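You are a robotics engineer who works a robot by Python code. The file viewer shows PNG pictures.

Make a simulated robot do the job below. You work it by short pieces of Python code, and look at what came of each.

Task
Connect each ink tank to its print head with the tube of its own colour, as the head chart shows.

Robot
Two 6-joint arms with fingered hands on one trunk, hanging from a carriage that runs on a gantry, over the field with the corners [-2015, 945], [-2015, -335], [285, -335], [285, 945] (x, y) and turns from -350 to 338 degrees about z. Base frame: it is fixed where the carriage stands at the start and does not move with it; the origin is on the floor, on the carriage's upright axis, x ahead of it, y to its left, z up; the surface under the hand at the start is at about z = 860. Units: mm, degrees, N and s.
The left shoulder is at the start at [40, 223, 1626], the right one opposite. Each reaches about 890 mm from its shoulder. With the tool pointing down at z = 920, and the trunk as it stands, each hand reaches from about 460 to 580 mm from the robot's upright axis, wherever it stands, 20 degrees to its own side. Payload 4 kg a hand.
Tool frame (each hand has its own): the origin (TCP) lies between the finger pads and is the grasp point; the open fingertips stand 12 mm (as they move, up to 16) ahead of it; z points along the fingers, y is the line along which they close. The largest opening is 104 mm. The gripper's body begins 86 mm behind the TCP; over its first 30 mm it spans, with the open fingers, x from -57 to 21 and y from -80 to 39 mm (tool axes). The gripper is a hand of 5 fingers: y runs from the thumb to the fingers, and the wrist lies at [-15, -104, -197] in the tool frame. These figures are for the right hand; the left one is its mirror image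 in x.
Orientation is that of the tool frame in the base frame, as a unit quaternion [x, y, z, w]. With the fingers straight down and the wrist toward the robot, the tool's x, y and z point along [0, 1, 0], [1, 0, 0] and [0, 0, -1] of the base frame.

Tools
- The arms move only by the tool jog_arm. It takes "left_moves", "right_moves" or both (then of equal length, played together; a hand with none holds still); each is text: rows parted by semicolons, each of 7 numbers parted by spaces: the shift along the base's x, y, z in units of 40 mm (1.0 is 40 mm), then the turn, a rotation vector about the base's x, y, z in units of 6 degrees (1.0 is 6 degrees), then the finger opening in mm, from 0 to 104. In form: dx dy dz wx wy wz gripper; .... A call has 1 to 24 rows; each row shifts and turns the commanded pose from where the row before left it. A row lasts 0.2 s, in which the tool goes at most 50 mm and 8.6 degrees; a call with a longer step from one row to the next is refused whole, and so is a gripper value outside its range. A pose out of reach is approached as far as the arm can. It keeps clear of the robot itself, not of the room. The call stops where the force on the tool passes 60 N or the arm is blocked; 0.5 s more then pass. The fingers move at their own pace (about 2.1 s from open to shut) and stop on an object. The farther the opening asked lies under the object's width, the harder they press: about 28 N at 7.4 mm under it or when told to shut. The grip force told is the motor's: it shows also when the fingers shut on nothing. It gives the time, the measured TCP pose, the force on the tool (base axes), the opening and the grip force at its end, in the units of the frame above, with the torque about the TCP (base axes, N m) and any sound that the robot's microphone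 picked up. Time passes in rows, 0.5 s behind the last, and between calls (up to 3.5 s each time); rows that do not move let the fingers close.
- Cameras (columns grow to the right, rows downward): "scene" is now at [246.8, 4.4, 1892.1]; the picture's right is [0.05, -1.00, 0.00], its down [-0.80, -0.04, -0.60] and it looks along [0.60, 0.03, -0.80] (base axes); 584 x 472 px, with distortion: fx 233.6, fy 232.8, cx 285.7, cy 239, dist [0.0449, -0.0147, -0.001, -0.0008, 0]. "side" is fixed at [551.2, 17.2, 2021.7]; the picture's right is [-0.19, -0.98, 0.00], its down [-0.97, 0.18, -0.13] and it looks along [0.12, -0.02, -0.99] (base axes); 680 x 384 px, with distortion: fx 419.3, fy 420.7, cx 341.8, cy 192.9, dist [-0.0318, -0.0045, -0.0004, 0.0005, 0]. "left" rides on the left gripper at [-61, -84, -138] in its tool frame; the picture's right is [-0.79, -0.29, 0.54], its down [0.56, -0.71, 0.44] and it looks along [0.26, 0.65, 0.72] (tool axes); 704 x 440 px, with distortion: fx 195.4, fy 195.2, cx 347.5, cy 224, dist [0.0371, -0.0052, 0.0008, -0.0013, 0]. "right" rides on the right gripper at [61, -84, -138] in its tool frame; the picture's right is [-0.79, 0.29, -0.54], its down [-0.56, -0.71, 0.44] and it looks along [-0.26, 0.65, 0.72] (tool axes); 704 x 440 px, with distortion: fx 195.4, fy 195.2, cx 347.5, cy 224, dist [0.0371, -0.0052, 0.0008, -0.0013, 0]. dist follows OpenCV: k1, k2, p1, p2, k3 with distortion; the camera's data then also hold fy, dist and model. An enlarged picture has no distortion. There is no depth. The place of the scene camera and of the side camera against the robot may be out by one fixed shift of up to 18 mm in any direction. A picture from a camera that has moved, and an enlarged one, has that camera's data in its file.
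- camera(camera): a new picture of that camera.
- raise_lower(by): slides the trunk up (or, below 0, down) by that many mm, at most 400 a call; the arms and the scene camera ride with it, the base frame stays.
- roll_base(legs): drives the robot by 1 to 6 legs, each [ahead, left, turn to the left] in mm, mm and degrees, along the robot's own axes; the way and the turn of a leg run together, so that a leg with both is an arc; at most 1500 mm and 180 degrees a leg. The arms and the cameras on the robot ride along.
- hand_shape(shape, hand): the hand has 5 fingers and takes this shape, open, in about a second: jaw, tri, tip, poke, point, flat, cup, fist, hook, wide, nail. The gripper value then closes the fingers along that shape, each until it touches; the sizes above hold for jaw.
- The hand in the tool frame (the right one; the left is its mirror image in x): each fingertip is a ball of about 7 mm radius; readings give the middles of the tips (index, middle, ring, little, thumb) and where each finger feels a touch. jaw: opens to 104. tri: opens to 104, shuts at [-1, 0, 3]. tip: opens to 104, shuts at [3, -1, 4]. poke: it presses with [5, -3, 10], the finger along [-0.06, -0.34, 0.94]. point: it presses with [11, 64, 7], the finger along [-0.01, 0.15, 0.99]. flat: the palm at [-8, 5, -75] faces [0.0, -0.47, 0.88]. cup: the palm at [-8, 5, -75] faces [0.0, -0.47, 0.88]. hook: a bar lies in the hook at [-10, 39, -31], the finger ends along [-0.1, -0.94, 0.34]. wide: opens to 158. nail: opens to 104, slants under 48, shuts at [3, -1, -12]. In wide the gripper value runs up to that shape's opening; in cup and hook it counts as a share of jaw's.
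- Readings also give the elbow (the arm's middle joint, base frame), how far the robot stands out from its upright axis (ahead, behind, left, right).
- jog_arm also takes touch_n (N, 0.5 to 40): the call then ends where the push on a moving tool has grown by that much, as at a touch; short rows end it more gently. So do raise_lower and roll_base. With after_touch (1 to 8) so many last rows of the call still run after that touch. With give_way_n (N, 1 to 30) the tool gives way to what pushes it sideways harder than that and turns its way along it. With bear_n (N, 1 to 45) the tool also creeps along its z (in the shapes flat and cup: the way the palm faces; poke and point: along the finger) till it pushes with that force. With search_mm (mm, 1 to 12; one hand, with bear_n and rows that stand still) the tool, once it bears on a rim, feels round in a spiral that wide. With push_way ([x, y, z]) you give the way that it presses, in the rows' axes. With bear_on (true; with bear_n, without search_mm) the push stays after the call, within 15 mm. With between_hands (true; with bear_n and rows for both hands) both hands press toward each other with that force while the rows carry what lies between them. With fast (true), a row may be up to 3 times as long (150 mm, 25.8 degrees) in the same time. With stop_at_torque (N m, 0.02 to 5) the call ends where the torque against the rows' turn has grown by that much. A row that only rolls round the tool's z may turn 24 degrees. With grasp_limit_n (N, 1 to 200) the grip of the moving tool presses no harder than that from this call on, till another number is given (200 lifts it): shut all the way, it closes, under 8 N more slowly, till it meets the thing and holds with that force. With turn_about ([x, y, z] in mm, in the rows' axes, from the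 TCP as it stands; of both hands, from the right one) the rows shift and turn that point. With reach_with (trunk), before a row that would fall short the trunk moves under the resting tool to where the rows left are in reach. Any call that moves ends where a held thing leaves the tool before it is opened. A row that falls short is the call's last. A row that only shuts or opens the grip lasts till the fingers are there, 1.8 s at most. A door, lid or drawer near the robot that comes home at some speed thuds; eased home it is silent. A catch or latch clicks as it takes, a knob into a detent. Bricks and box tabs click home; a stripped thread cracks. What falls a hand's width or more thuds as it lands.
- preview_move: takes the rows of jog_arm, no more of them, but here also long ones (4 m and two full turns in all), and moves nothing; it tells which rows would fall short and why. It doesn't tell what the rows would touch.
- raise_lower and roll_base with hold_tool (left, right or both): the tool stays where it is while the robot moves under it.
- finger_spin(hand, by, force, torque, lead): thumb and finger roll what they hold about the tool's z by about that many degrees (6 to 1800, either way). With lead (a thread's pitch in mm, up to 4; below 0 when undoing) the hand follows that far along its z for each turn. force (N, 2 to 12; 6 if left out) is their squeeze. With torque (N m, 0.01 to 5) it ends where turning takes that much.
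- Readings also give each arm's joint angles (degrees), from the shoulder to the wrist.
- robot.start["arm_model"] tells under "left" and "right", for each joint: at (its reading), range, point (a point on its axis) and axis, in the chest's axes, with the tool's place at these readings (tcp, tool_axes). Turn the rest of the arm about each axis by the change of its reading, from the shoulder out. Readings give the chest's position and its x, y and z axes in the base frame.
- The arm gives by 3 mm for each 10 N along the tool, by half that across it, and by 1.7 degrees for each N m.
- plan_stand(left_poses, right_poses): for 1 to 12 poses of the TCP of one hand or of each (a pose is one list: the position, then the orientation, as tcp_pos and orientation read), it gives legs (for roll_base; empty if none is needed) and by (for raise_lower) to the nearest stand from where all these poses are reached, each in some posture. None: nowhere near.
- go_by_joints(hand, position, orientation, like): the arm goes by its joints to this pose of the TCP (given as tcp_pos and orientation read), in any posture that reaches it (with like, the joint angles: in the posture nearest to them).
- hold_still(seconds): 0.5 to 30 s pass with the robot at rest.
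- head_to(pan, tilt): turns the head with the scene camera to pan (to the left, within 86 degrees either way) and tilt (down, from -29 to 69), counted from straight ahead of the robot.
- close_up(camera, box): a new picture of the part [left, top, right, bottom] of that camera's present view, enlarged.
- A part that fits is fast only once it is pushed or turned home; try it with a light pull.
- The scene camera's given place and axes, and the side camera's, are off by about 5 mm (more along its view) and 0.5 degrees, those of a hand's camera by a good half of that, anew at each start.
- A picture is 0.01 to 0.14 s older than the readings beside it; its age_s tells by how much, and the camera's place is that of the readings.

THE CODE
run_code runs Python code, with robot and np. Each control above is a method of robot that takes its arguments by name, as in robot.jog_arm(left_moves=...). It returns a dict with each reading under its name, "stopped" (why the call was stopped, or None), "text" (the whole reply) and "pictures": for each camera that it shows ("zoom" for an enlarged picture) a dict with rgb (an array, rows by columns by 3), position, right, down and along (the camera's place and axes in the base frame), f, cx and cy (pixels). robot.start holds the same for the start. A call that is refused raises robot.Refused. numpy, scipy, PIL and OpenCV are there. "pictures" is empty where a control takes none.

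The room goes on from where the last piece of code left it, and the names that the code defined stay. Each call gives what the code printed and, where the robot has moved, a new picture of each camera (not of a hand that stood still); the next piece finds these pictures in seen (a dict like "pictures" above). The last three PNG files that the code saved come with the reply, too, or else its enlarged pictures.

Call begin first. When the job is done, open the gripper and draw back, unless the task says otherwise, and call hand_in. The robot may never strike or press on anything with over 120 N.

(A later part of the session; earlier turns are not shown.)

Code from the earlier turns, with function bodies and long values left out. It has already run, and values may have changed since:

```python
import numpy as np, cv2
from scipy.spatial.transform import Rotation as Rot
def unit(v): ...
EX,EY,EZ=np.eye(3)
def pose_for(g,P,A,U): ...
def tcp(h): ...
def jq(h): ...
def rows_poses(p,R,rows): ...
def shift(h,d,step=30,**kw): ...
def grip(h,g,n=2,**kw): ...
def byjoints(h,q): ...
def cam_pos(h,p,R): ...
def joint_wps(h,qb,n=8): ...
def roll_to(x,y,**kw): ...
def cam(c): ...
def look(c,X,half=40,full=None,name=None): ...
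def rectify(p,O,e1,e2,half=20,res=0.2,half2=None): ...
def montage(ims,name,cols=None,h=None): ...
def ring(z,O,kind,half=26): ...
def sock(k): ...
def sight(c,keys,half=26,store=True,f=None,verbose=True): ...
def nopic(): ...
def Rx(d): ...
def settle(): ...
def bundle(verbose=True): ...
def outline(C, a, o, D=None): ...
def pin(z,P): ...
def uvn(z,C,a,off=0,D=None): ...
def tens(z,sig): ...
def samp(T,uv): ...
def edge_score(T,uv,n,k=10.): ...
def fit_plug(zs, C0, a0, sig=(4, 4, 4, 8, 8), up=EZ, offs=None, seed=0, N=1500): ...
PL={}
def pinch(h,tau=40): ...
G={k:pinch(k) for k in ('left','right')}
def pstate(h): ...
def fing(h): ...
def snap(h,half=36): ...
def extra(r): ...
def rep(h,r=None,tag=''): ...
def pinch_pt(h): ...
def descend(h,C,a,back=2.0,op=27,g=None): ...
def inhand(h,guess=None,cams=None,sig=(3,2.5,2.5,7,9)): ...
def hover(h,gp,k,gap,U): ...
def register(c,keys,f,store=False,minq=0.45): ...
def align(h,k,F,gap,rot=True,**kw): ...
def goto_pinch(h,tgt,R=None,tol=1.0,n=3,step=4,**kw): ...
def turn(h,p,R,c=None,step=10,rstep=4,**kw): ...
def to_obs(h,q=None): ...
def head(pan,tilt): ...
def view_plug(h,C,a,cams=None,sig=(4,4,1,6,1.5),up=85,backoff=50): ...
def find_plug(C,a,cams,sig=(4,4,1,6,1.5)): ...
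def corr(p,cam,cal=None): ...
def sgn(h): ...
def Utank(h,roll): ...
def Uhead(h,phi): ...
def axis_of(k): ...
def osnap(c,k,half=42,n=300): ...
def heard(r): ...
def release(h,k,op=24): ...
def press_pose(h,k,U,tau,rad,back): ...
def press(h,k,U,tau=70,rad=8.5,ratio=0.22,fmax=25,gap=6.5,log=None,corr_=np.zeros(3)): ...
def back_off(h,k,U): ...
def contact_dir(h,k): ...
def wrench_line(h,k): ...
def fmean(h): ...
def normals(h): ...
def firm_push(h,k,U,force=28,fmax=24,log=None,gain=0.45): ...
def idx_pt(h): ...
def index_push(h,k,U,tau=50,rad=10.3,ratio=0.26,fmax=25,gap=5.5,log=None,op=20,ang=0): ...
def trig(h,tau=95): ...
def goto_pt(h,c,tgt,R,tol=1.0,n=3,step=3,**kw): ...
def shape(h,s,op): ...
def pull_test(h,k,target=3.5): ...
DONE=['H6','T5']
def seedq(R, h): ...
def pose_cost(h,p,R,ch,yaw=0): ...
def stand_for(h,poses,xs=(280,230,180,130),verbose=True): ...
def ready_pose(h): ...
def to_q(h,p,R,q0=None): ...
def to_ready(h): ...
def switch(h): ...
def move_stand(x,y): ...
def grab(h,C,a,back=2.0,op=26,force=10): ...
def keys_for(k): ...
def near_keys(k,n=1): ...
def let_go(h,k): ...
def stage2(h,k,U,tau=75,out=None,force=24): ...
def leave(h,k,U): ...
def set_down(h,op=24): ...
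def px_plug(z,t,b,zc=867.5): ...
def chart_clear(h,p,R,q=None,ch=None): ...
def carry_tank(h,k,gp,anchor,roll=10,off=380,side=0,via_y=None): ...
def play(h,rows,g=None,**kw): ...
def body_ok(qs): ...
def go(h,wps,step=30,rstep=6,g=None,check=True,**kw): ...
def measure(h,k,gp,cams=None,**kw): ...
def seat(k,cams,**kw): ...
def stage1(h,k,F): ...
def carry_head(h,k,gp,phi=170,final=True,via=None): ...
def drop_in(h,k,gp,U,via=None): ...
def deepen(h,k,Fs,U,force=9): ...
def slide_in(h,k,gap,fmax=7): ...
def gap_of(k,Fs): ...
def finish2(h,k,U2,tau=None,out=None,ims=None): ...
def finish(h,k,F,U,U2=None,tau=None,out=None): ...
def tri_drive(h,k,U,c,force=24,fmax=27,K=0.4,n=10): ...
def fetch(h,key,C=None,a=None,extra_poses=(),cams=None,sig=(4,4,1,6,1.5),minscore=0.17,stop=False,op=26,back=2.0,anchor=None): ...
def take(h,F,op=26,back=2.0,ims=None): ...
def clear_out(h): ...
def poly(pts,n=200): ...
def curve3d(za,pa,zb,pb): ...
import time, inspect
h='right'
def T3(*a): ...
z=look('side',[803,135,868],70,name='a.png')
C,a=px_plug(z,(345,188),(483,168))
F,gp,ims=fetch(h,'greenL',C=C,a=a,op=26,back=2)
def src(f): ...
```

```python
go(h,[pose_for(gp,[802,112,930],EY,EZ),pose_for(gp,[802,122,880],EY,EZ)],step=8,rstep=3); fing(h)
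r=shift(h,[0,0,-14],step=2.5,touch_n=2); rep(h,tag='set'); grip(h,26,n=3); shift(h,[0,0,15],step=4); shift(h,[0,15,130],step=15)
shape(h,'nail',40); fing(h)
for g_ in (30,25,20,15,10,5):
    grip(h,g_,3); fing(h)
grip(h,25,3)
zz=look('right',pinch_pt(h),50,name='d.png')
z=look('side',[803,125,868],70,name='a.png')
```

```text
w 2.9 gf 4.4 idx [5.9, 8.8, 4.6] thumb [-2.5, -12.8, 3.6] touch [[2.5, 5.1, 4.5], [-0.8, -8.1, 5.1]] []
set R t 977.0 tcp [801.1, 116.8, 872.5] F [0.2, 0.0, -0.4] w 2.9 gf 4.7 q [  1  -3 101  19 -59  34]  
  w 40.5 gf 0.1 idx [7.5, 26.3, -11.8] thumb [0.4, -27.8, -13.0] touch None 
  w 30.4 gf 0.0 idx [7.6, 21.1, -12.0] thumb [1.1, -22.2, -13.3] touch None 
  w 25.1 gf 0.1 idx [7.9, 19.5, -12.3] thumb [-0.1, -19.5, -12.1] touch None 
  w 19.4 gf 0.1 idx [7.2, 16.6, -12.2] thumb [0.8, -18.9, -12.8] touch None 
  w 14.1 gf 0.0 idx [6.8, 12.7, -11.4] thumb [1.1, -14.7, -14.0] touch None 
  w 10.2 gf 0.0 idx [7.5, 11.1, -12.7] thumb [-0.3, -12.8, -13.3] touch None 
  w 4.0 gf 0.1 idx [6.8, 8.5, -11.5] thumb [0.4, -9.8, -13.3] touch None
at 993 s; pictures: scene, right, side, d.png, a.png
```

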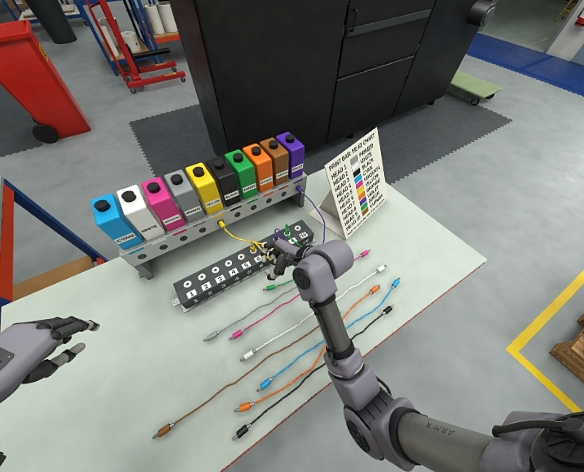

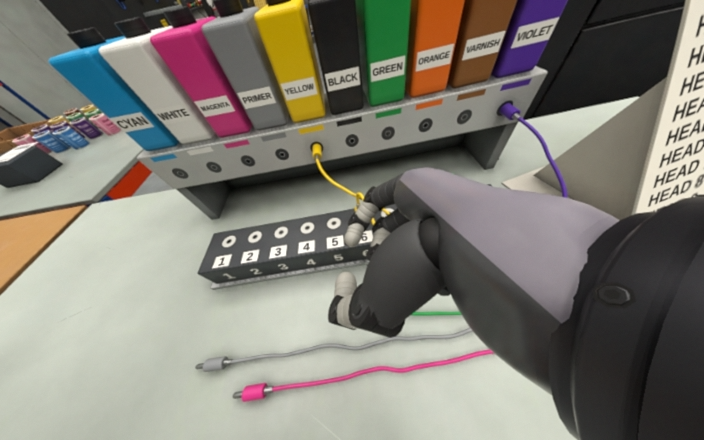

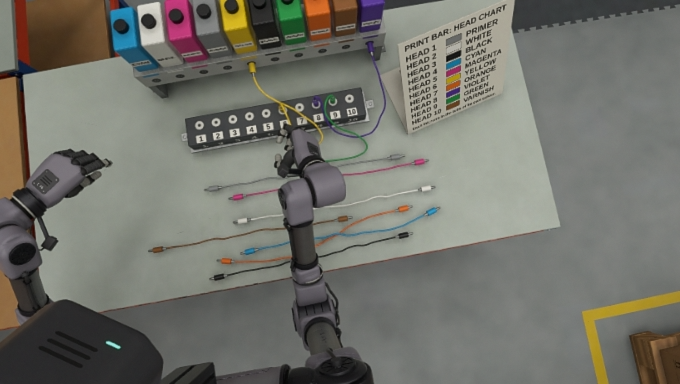

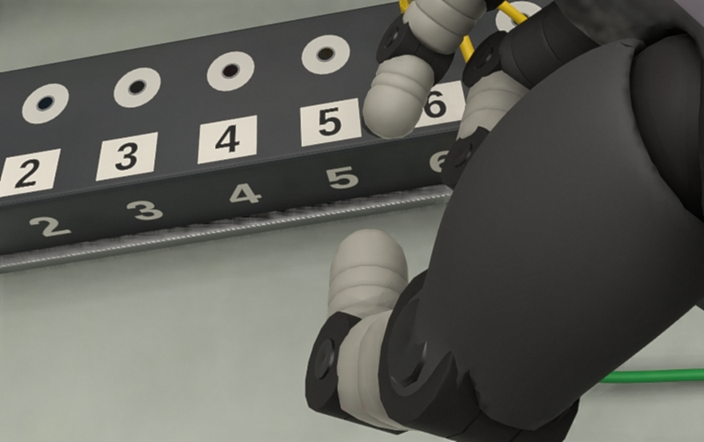

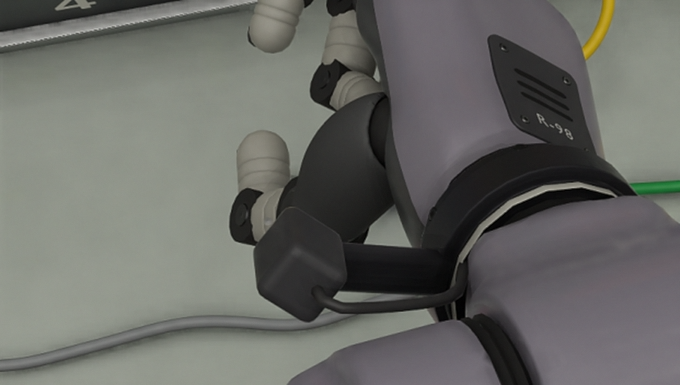

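```python
shape(h,'tip',26)
F=view_plug(h,np.array([802,130,867.5]),EY,sig=(8,8,1,12,1.5))
montage(F['ims'],'a.png') if False else None
print(F['C'],F['a'])
descend(h,F['C'],unit(F['a']*[1,1,0]),back=2,op=26)
def fu(h,tag=''):
    s=fing(h)
def uinfo(h):
    pass
for g_ in (18,14,11,8,5):
    r=grip(h,g_,3,grasp_limit_n=10); rep(h,tag=str(g_)); fing(h)
print(r.keys())
zz=look('right',pinch_pt(h),30,name='d.png')
zz=look('left',pinch_pt(h),30,name='c.png'); nopic()
```

```text
plug [803.7  122.41 867.29] dir 75.4 pitch 0.6 score [0.49, 0.58] off [1.37 0.12]
[803.7  122.41 867.29] [0.25 0.97 0.01]
down R t 1002.1 tcp [800.5, 117.5, 870.1] F [0.6, 0.7, 0.6] w 27.4 gf 0.1 q [  1  -6 101  11 -58  36] touch row 11 
  pinch-C [-1.37  1.94  2.54]
  w 27.4 gf 0.1 idx [6.8, 18.7, 4.2] thumb [0.2, -21.2, 3.1] touch [None, [-5.1, -23.1, 11.6]] []
!! R t 1003.2 tcp [800.4, 117.5, 870.6] F [-0.8, 0.2, 2.0] w 16.3 gf 6.5 q [  1  -6 101  11 -58  36] stopped in row 2 (right hand): the held thing left the tool; the commanded pose is now the measured one 
Traceback (most recent call last):
  File "code114", line 11, in <module>
    r=grip(h,g_,3,grasp_limit_n=10); rep(h,tag=str(g_)); fing(h)
RuntimeError: move cut short
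at 1003 s; pictures: scene, right, side, 1674_zoom.png, 1676_zoom.png
```

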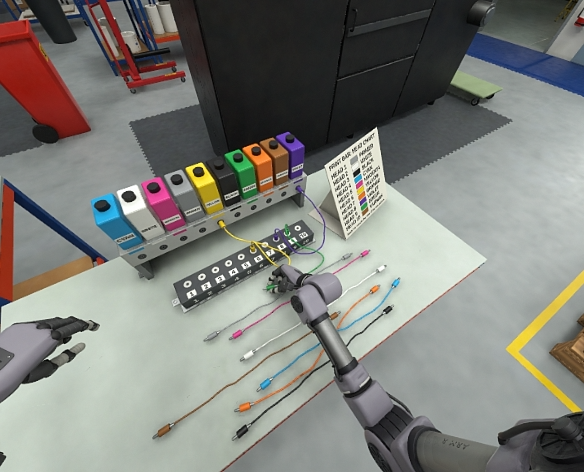

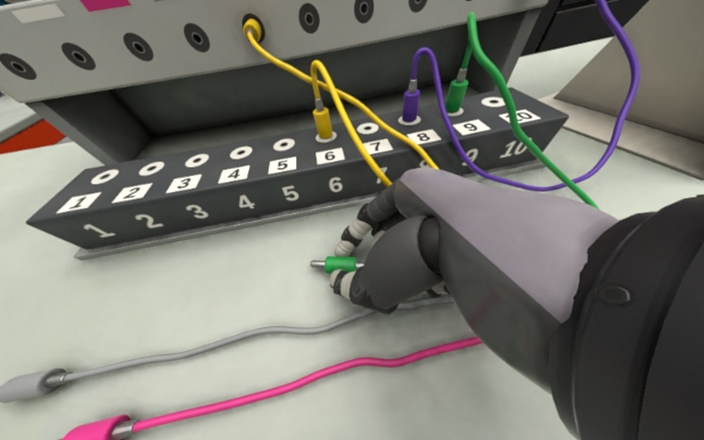

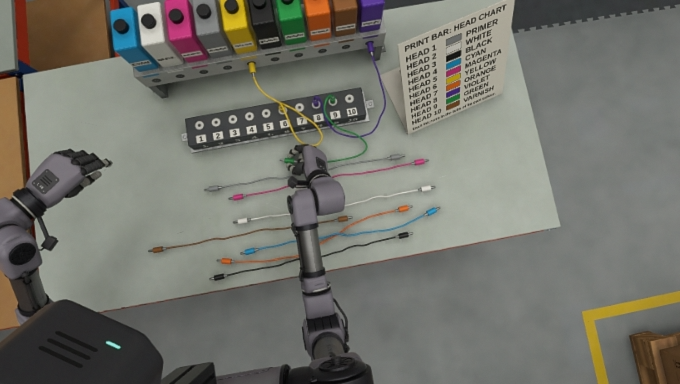

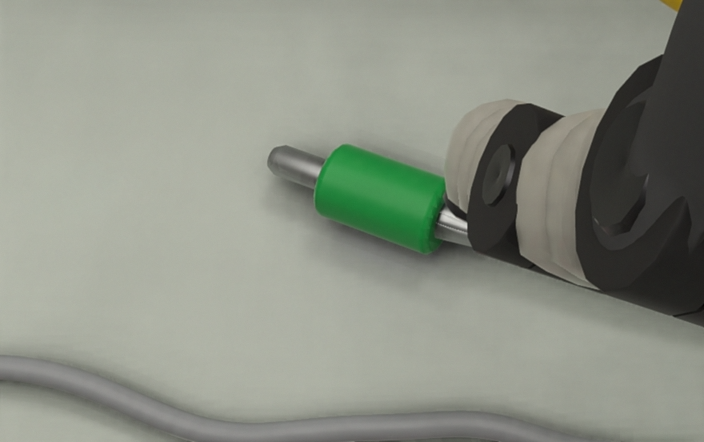

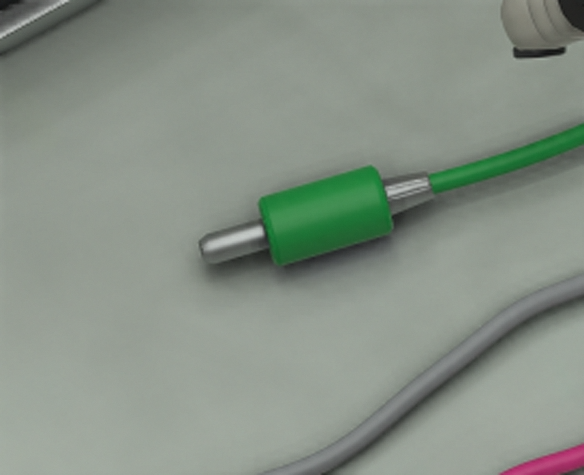

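```python
fing(h)
def tg(g_,**kw):
    try: r=grip(h,g_,3,**kw)
    except RuntimeError as e: print('cut',e)
    rep(h,tag=str(g_)); fing(h)
for g_ in (14,11,8,5):
    tg(g_,grasp_limit_n=10)
zz=look('right',pinch_pt(h),30,name='d.png')
zz=look('left',pinch_pt(h),30,name='c.png'); nopic()
```

```text
w 16.3 gf 6.5 idx [6.2, 11.0, 3.0] thumb [-0.7, -12.8, 2.1] touch [[4.1, 7.7, 4.0], [-1.8, -10.1, 5.9]] []
14 R t 1004.3 tcp [801.3, 116.2, 870.0] F [-1.0, -0.4, 2.3] w 14.5 gf 2.0 q [  1  -6 101  11 -58  36]  
  w 14.5 gf 2.0 idx [6.3, 10.7, 3.8] thumb [-0.7, -12.8, 2.1] touch [[4.3, 6.1, 4.5], [-2.4, -9.0, 5.9]] []
11 R t 1005.5 tcp [801.3, 116.0, 870.4] F [-0.5, -0.2, 2.2] w 10.7 gf 1.1 q [  1  -6 101  11 -58  36]  
  w 10.7 gf 1.1 idx [6.3, 10.7, 3.8] thumb [0.2, -12.9, 3.2] touch [[5.0, 7.3, 5.1], [-1.4, -8.0, 5.8]] []
8 R t 1006.6 tcp [802.1, 116.1, 872.0] F [-0.6, 1.0, 3.3] w 10.6 gf 9.2 q [  1  -6 102  11 -58  36]  
  w 10.6 gf 9.2 idx [6.0, 10.1, 5.0] thumb [0.4, -12.2, 1.7] touch [[4.3, 5.7, 5.1], [-0.7, -7.6, 5.0]] []
5 R t 1007.4 tcp [802.1, 116.1, 872.0] F [-0.4, -0.6, 3.2] w 10.7 gf 10.0 q [  1  -6 102  11 -58  36]  
  w 10.7 gf 10.0 idx [6.0, 10.1, 5.0] thumb [0.5, -11.8, 2.3] touch [[4.2, 5.9, 4.1], [-1.1, -8.4, 5.2]] []
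at 1007 s; pictures: scene, right, side, d.png, c.png, n.png
```

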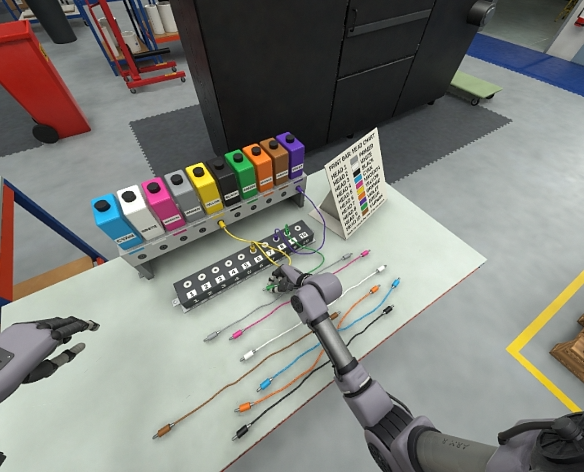

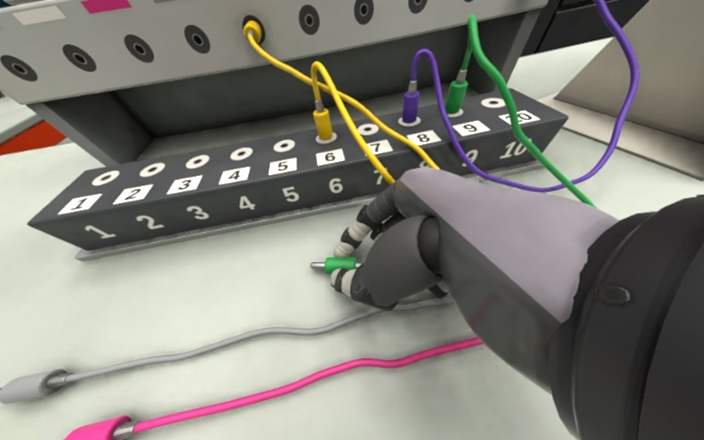

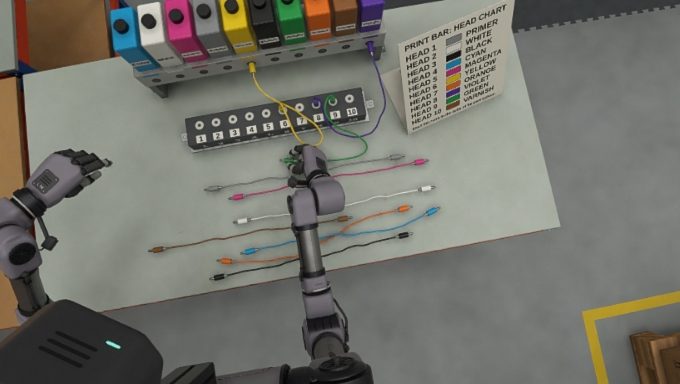

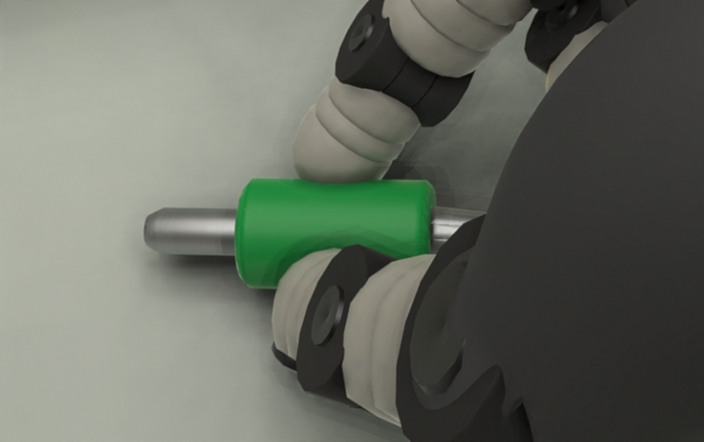

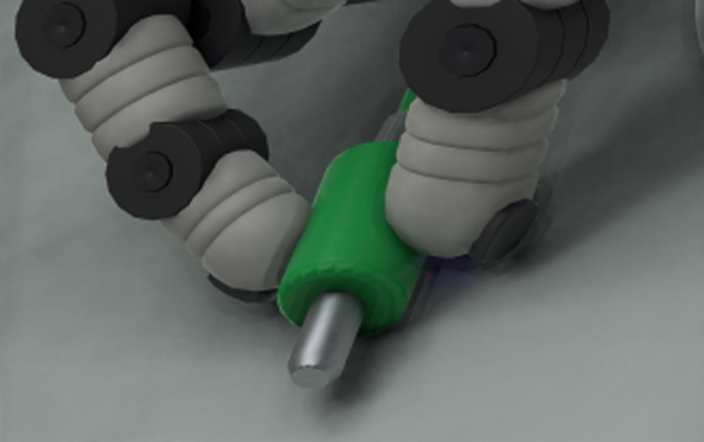

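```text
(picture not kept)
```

```python
for dz in (3,3,4,10):
    try: shift(h,[0,0,dz],step=3)
    except RuntimeError as e: print(e)
    rep(h,tag='up'); fing(h)
Fi=inhand(h)
zz=look('right',pinch_pt(h),30,name='d.png')
zz=look('left',pinch_pt(h),30,name='c.png'); nopic()
```

```text
up R t 1008.1 tcp [801.3, 117.2, 873.3] F [0.2, 0.0, -0.2] w 10.2 gf 4.2 q [  1  -6 102  11 -58  36]  
  w 10.2 gf 4.2 idx [6.0, 10.1, 5.0] thumb [-1.0, -12.2, 3.0] touch [[3.8, 5.6, 4.4], [-0.6, -6.4, 4.4]] []
up R t 1008.6 tcp [799.9, 116.4, 874.8] F [-0.6, -0.7, 0.1] w 8.1 gf 4.6 q [  1  -6 102  11 -58  37]  
  w 8.1 gf 4.6 idx [5.7, 11.0, 4.7] thumb [-1.2, -12.8, 2.7] touch [[4.1, 5.6, 5.9], [-0.1, -6.7, 4.5]] []
up R t 1009.4 tcp [801.6, 116.3, 879.6] F [0.6, -0.8, -0.4] w 8.1 gf 4.5 q [  1  -6 103  11 -59  37]  
  w 8.1 gf 4.5 idx [5.7, 11.0, 4.7] thumb [-1.2, -12.8, 2.7] touch [[4.6, 6.3, 4.9], [0.3, -7.0, 5.3]] []
up R t 1010.5 tcp [799.6, 117.0, 890.1] F [-0.5, 0.1, -1.1] w 8.1 gf 4.7 q [  1  -7 104  10 -61  37]  
  w 8.1 gf 4.7 idx [5.7, 11.0, 4.7] thumb [-1.2, -12.8, 2.7] touch [[3.9, 6.3, 4.8], [0.3, -7.3, 5.1]] []
inhand dC(a,lat,u) [ 2.17 -2.64 -5.28] yaw,pitch [3.07 0.59] score [0.42, 0.39] off [1.81 0.31]
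at 1011 s; pictures: scene, right, side, d.png, c.png, n.png
```

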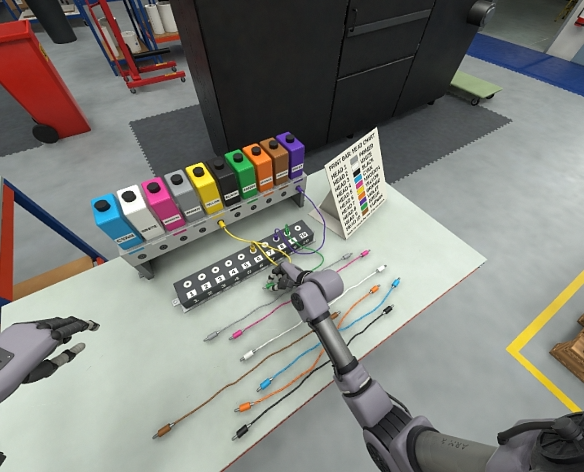

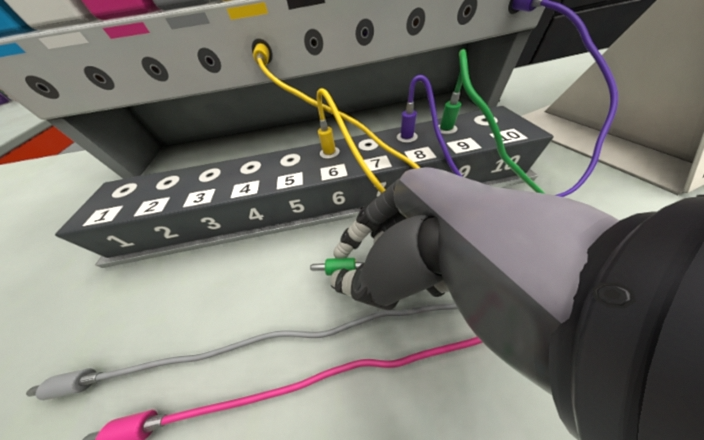

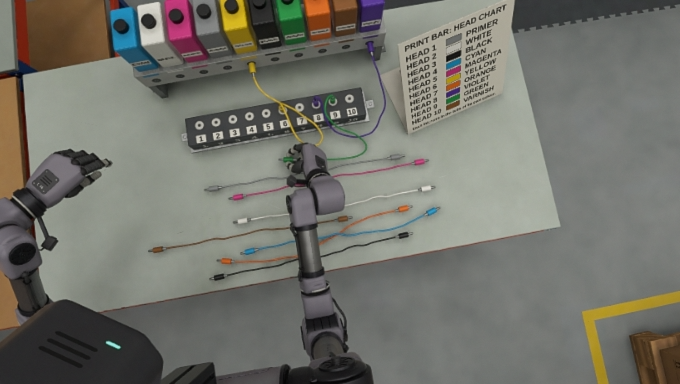

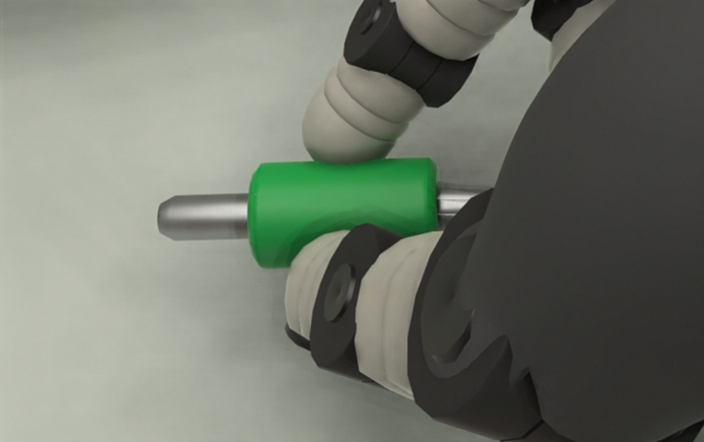

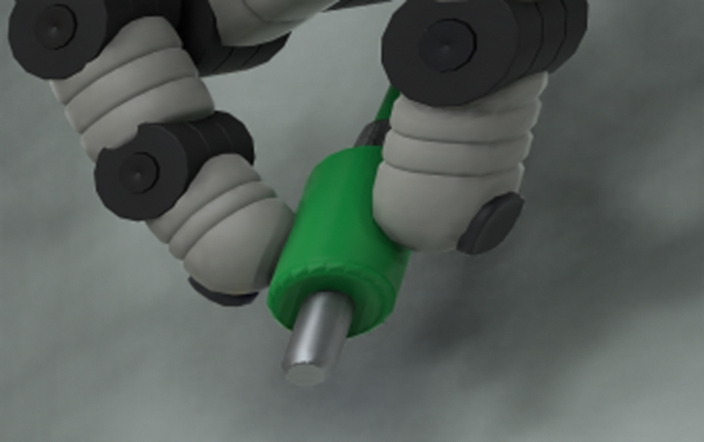

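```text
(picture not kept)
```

```python
shift(h,[-8,0,55],step=12); fing(h)
Fi=inhand(h); gp=Fi['g']
k='T7'
U=carry_tank(h,k,gp,'H9',roll=10,off=400)
F=measure(h,k,gp)
```

```text
w 8.8 gf 4.7 idx [5.7, 11.0, 4.7] thumb [-2.0, -11.8, 2.1] touch [[4.1, 6.7, 5.0], [-1.7, -6.1, 4.0]] []
inhand dC(a,lat,u) [ 2.72 -2.84 -3.04] yaw,pitch [8.19 1.24] score [0.47, 0.5] off [2.13 0.77]
rolled [281.0, 439.7, 1348.5] [283.4, 439.7, -0.6] None []
  w 9.6 gf 4.3 idx [5.7, 11.0, 4.7] thumb [-1.1, -12.5, 3.1] touch [[4.1, 6.2, 5.6], [-1.6, -5.5, 3.9]] []
hover R t 1026.5 tcp [998.0, 45.7, 993.2] F [-0.3, -0.1, -0.1] w 8.4 gf 4.9 q [ 48   2  46 -32 -76 128]  
  w 8.4 gf 4.9 idx [5.8, 9.7, 4.1] thumb [-1.7, -11.8, 3.0] touch [[4.1, 4.9, 5.1], [-0.9, -6.5, 4.7]] []
[('right', [-0.8, 0.5, -0.5], ['T7', 'T6', 'T8']), ('left', [0.4, 0.1, 0.5], ['T7', 'T6'])]
meas lat [0.   1.39 0.79] gap 14.8 axis [ 0.98 -0.08  0.16] ang 10.4 score [0.41, 0.39] | inhand [ 2.06 -1.24 -6.  ] [ 5.08 11.28]
at 1026 s; pictures: scene, right, left, side, 1721_zoom.png, 1722_zoom.png, 1723_zoom.png
```

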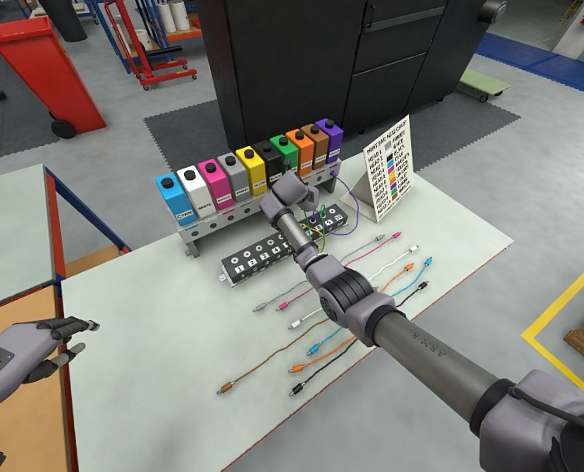

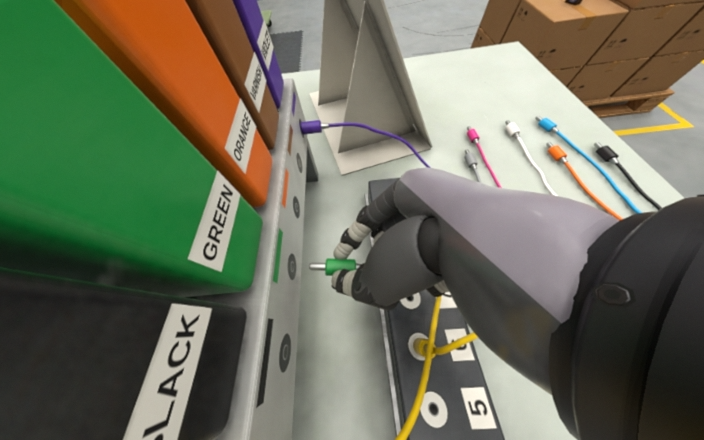

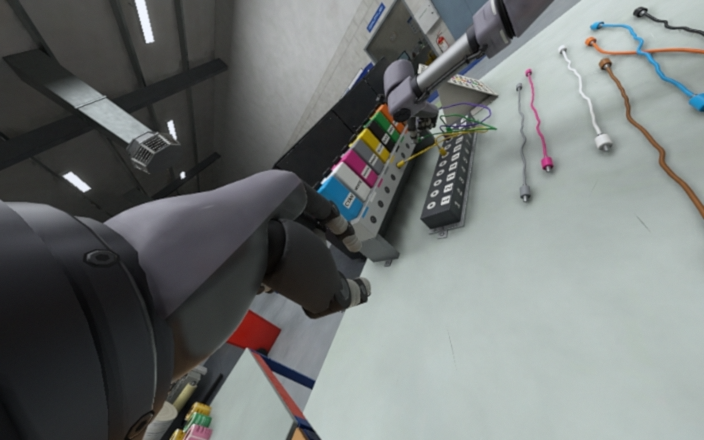

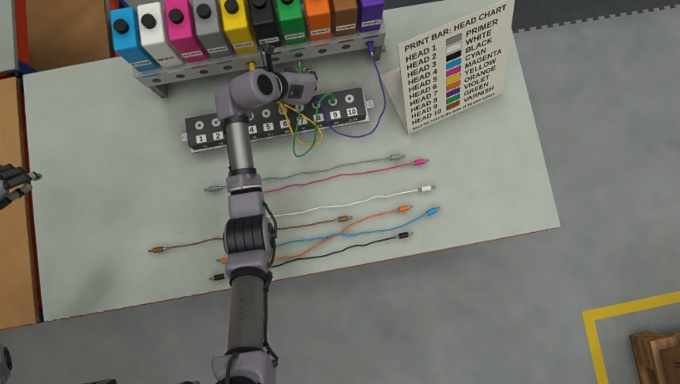

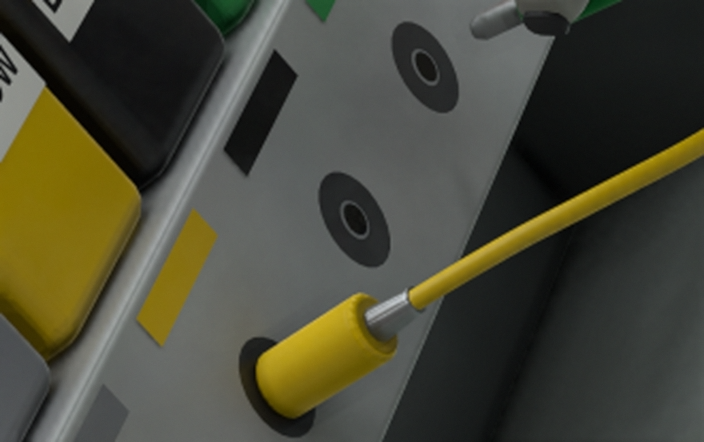

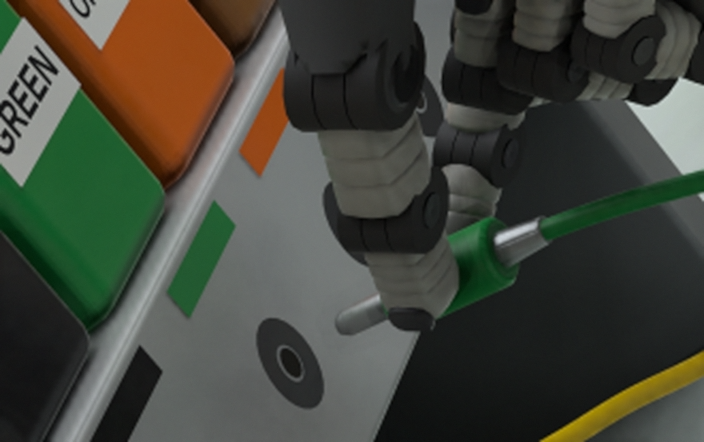

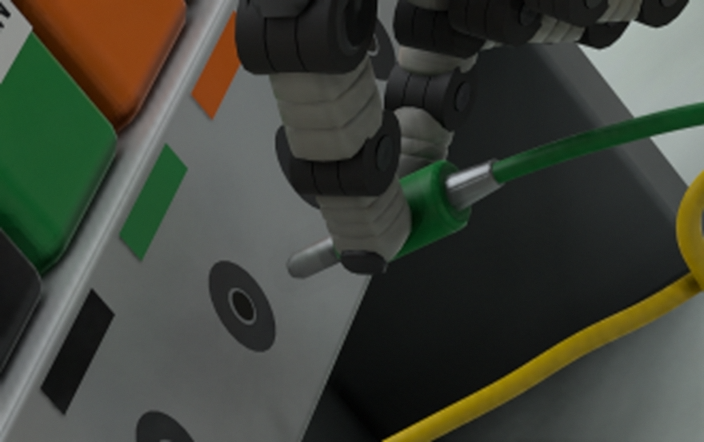

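```python
res=finish(h,k,F,U,U2=Utank(h,2),tau=65); print(res, DONE)
```

```text
[('right', [-0.8, 0.5, -0.9], ['T7', 'T6', 'T8']), ('left', [0.4, 0.1, 0.5], ['T7', 'T6'])]
meas lat [ 0.   -1.28  0.32] gap 4.1 axis [ 1.   -0.03  0.02] ang 2.1 score [0.43, 0.4] | inhand [ 2.16 -1.27 -5.12] [ 3.93 12.64]
[('right', [-0.0, 0.3, -0.8], ['T7', 'T6', 'T8']), ('left', [0.4, 0.1, 0.5], ['T7', 'T6'])]
meas lat [0.   0.2  0.66] gap 2.1 axis [ 1.   -0.    0.01] ang 0.5 score [0.42, 0.39] | inhand [ 1.97 -0.97 -5.44] [ 3.7  13.02]
  cam x 1034
Traceback (most recent call last):
  File "code118", line 1, in <module>
    res=finish(h,k,F,U,U2=Utank(h,2),tau=65); print(res, DONE)
AssertionError
at 1029 s; pictures: scene, right, side, 1744_zoom.png, 1745_zoom.png, 1746_zoom.png
```

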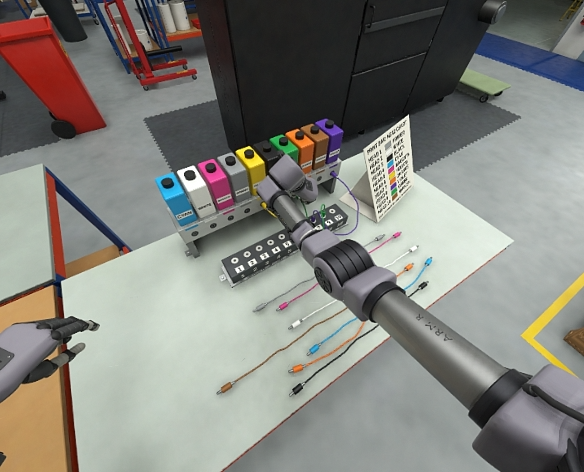

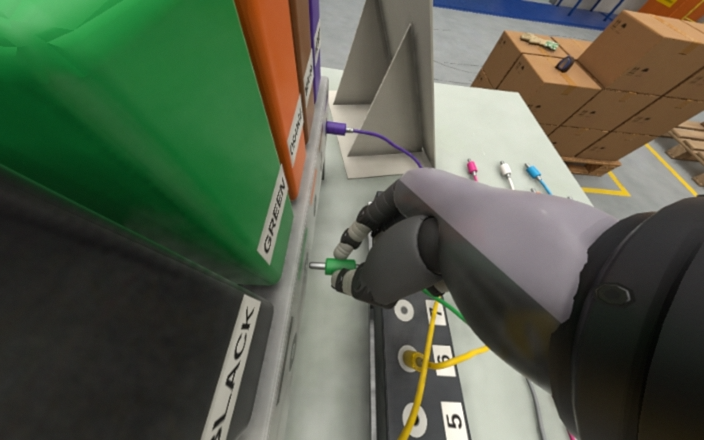

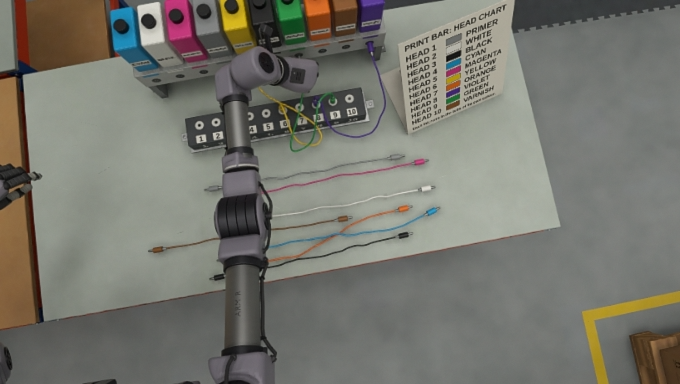

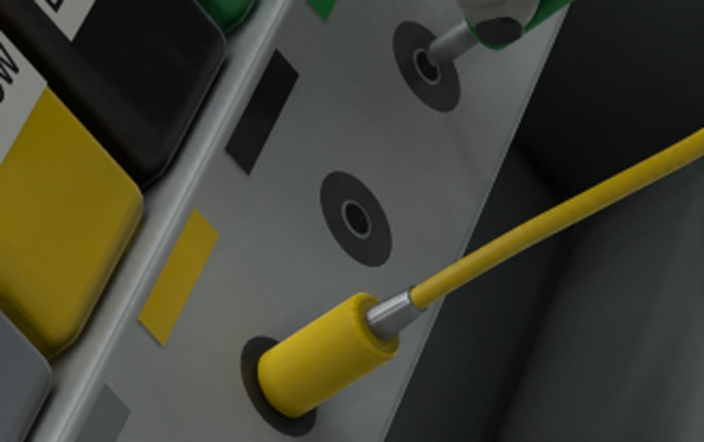

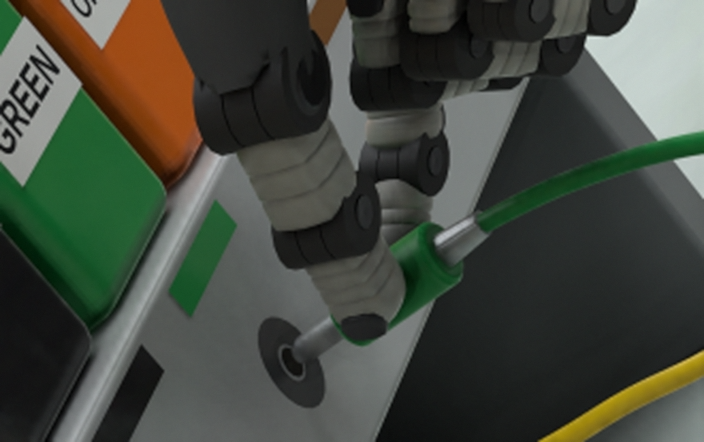

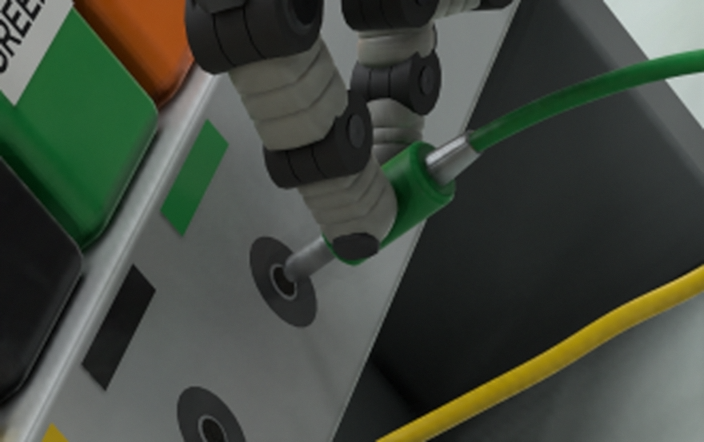

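```python
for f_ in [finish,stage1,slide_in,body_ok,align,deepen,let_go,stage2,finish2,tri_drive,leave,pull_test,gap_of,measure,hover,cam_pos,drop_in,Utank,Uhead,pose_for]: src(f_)
print(cam_pos(h,*tcp(h)) if cam_pos.__code__.co_argcount==3 else None)
```

```text
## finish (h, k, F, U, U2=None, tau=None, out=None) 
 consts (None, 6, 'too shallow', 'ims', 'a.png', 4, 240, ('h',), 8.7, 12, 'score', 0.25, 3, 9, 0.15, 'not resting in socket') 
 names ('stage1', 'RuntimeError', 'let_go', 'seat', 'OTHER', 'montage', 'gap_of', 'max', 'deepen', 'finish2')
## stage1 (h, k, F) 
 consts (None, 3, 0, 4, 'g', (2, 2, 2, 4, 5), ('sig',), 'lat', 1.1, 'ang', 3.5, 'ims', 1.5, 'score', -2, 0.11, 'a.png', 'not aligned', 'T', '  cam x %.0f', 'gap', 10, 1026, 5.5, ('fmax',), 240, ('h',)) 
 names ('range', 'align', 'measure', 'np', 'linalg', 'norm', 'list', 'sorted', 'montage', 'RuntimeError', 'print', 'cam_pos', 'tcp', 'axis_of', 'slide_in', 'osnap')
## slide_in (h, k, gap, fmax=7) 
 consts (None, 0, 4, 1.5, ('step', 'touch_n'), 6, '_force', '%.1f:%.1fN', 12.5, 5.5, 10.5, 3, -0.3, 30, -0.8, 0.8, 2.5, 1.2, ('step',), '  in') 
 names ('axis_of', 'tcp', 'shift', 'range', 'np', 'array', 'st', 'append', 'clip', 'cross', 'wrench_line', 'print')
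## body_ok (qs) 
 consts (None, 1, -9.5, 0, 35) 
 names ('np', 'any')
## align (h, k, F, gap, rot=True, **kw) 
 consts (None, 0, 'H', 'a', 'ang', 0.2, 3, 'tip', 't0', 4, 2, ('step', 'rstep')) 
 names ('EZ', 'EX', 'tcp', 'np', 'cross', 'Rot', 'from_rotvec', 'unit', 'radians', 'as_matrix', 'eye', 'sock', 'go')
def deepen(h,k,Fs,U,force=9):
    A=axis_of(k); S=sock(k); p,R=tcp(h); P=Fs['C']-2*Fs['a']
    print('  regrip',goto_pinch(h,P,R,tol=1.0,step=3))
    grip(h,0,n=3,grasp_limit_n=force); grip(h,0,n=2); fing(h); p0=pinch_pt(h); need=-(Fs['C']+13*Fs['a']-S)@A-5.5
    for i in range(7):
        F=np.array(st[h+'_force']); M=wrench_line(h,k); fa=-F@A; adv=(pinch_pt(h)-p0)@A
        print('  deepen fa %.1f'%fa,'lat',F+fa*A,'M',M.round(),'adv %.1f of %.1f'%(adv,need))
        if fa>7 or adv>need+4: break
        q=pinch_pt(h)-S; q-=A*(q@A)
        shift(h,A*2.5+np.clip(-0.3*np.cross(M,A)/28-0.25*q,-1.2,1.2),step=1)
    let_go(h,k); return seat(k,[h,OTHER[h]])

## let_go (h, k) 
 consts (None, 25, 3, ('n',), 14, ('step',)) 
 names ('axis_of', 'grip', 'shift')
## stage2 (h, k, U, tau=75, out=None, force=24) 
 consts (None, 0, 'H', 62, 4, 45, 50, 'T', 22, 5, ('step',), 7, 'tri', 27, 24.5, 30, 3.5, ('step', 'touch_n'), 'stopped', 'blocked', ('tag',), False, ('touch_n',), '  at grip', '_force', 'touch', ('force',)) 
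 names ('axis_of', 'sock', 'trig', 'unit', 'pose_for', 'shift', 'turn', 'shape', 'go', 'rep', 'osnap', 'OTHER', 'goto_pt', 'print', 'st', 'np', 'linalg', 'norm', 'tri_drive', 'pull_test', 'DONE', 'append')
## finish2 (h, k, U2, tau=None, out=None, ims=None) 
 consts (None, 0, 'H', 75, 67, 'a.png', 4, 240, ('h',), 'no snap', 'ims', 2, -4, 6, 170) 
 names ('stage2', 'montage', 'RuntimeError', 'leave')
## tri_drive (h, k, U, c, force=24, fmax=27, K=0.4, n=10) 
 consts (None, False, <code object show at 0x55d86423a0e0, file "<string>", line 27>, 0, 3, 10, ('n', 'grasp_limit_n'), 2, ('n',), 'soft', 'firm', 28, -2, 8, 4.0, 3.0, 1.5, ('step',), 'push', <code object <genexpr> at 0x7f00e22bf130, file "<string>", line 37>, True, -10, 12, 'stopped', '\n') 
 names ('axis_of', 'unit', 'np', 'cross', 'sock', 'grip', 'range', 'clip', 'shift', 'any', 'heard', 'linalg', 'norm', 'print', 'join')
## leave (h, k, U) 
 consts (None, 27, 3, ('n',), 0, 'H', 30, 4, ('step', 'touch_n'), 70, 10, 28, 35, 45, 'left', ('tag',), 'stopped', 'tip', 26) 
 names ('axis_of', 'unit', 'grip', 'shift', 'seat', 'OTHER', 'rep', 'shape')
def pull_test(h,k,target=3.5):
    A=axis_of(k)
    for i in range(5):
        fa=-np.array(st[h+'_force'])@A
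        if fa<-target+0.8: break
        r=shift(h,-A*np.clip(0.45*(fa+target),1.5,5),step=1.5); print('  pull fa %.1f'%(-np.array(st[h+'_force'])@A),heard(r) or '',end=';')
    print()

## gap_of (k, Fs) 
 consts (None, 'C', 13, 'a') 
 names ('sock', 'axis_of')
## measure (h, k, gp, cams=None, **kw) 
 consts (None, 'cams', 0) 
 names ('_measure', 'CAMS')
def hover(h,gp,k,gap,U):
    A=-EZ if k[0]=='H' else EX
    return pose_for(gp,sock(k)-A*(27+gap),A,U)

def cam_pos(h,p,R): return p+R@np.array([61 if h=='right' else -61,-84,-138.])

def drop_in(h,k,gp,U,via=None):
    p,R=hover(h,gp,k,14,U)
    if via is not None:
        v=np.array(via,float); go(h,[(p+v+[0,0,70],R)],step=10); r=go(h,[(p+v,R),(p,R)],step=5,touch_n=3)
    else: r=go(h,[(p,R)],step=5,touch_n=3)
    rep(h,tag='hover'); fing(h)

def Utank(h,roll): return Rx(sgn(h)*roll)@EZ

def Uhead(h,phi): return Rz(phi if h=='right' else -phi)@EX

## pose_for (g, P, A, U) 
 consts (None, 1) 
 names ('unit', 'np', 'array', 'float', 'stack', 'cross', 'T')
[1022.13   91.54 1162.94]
at 1029 s; pictures: none, as the robot has not moved
```

```python
def Ry(d): return Rot.from_rotvec([0,np.radians(d),0]).as_matrix()
r=shift(h,[6,0,-0.4],step=1.2,touch_n=2); rep(h,tag='in6'); fing(h)
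assert not r['stopped']
p,R=tcp(h); P=pinch_pt(h)+np.array([0,0,-4.]); Q=Ry(-7)
r=go(h,[(P+Q@(p-P),Q@R)],step=3,rstep=1.2); rep(h,tag='lean'); fing(h); print(cam_pos(h,*tcp(h)))
ims=[osnap(h,sock(k)-[15,0,0])] if False else None
z3=look('left',sock(k)-[15,0,0],40,name='c.png'); z4=look('right',sock(k)-[15,0,0],40,name='d.png'); nopic()
```

```text
in6 R t 1030.3 tcp [1017.4, 41.5, 997.8] F [-1.7, 0.7, 0.1] w 7.9 gf 4.3 q [ 63   2  21 -31 -72 121]  
  w 7.9 gf 4.3 idx [5.8, 9.7, 4.1] thumb [-1.6, -12.0, 3.6] touch [[3.3, 6.0, 4.7], [-0.9, -5.7, 4.6]] []
!! R t 1032.3 tcp [1015.9, 40.5, 998.0] F [0.8, -1.5, -0.5] w 6.1 gf 6.2 q [ 53   3  38 -30 -72 121] stopped in row 6 (right hand): the held thing left the tool; the commanded pose is now the measured one 
Traceback (most recent call last):
  File "code120", line 5, in <module>
    r=go(h,[(P+Q@(p-P),Q@R)],step=3,rstep=1.2); rep(h,tag='lean'); fing(h); print(cam_pos(h,*tcp(h)))
RuntimeError: move cut short
at 1032 s; pictures: scene, right, side
```

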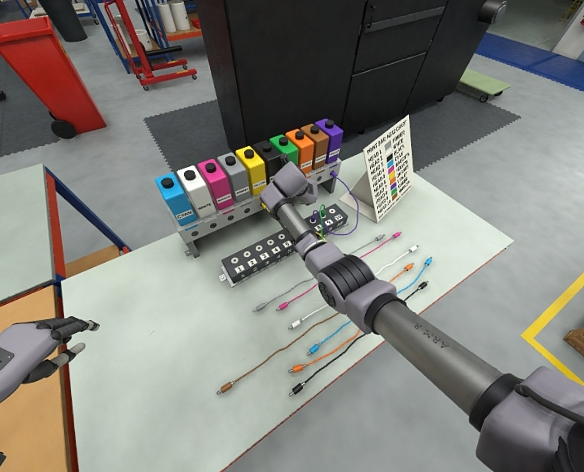

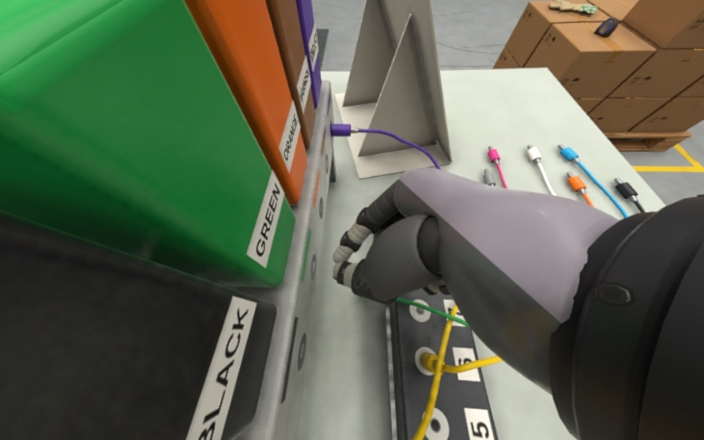

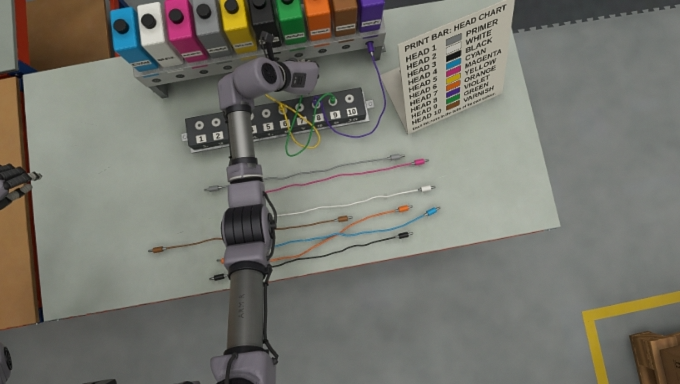

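```python
shift(h,[-40,0,30],step=10); shift(h,[-60,60,70],step=15); rep(h)
z=look('side',[960,40,900],140,name='a.png')
z3=look('left',[990,40,900],140,name='c.png'); z4=look('right',[990,40,880],120,name='d.png')
```

```text
R t 1035.8 tcp [916.2, 101.4, 1098.1] F [-0.5, -0.6, -0.4] w 6.1 gf 0.1 q [  40   -4   84  -36 -101  106]
at 1036 s; pictures: scene, right, side, a.png, c.png, d.png
```

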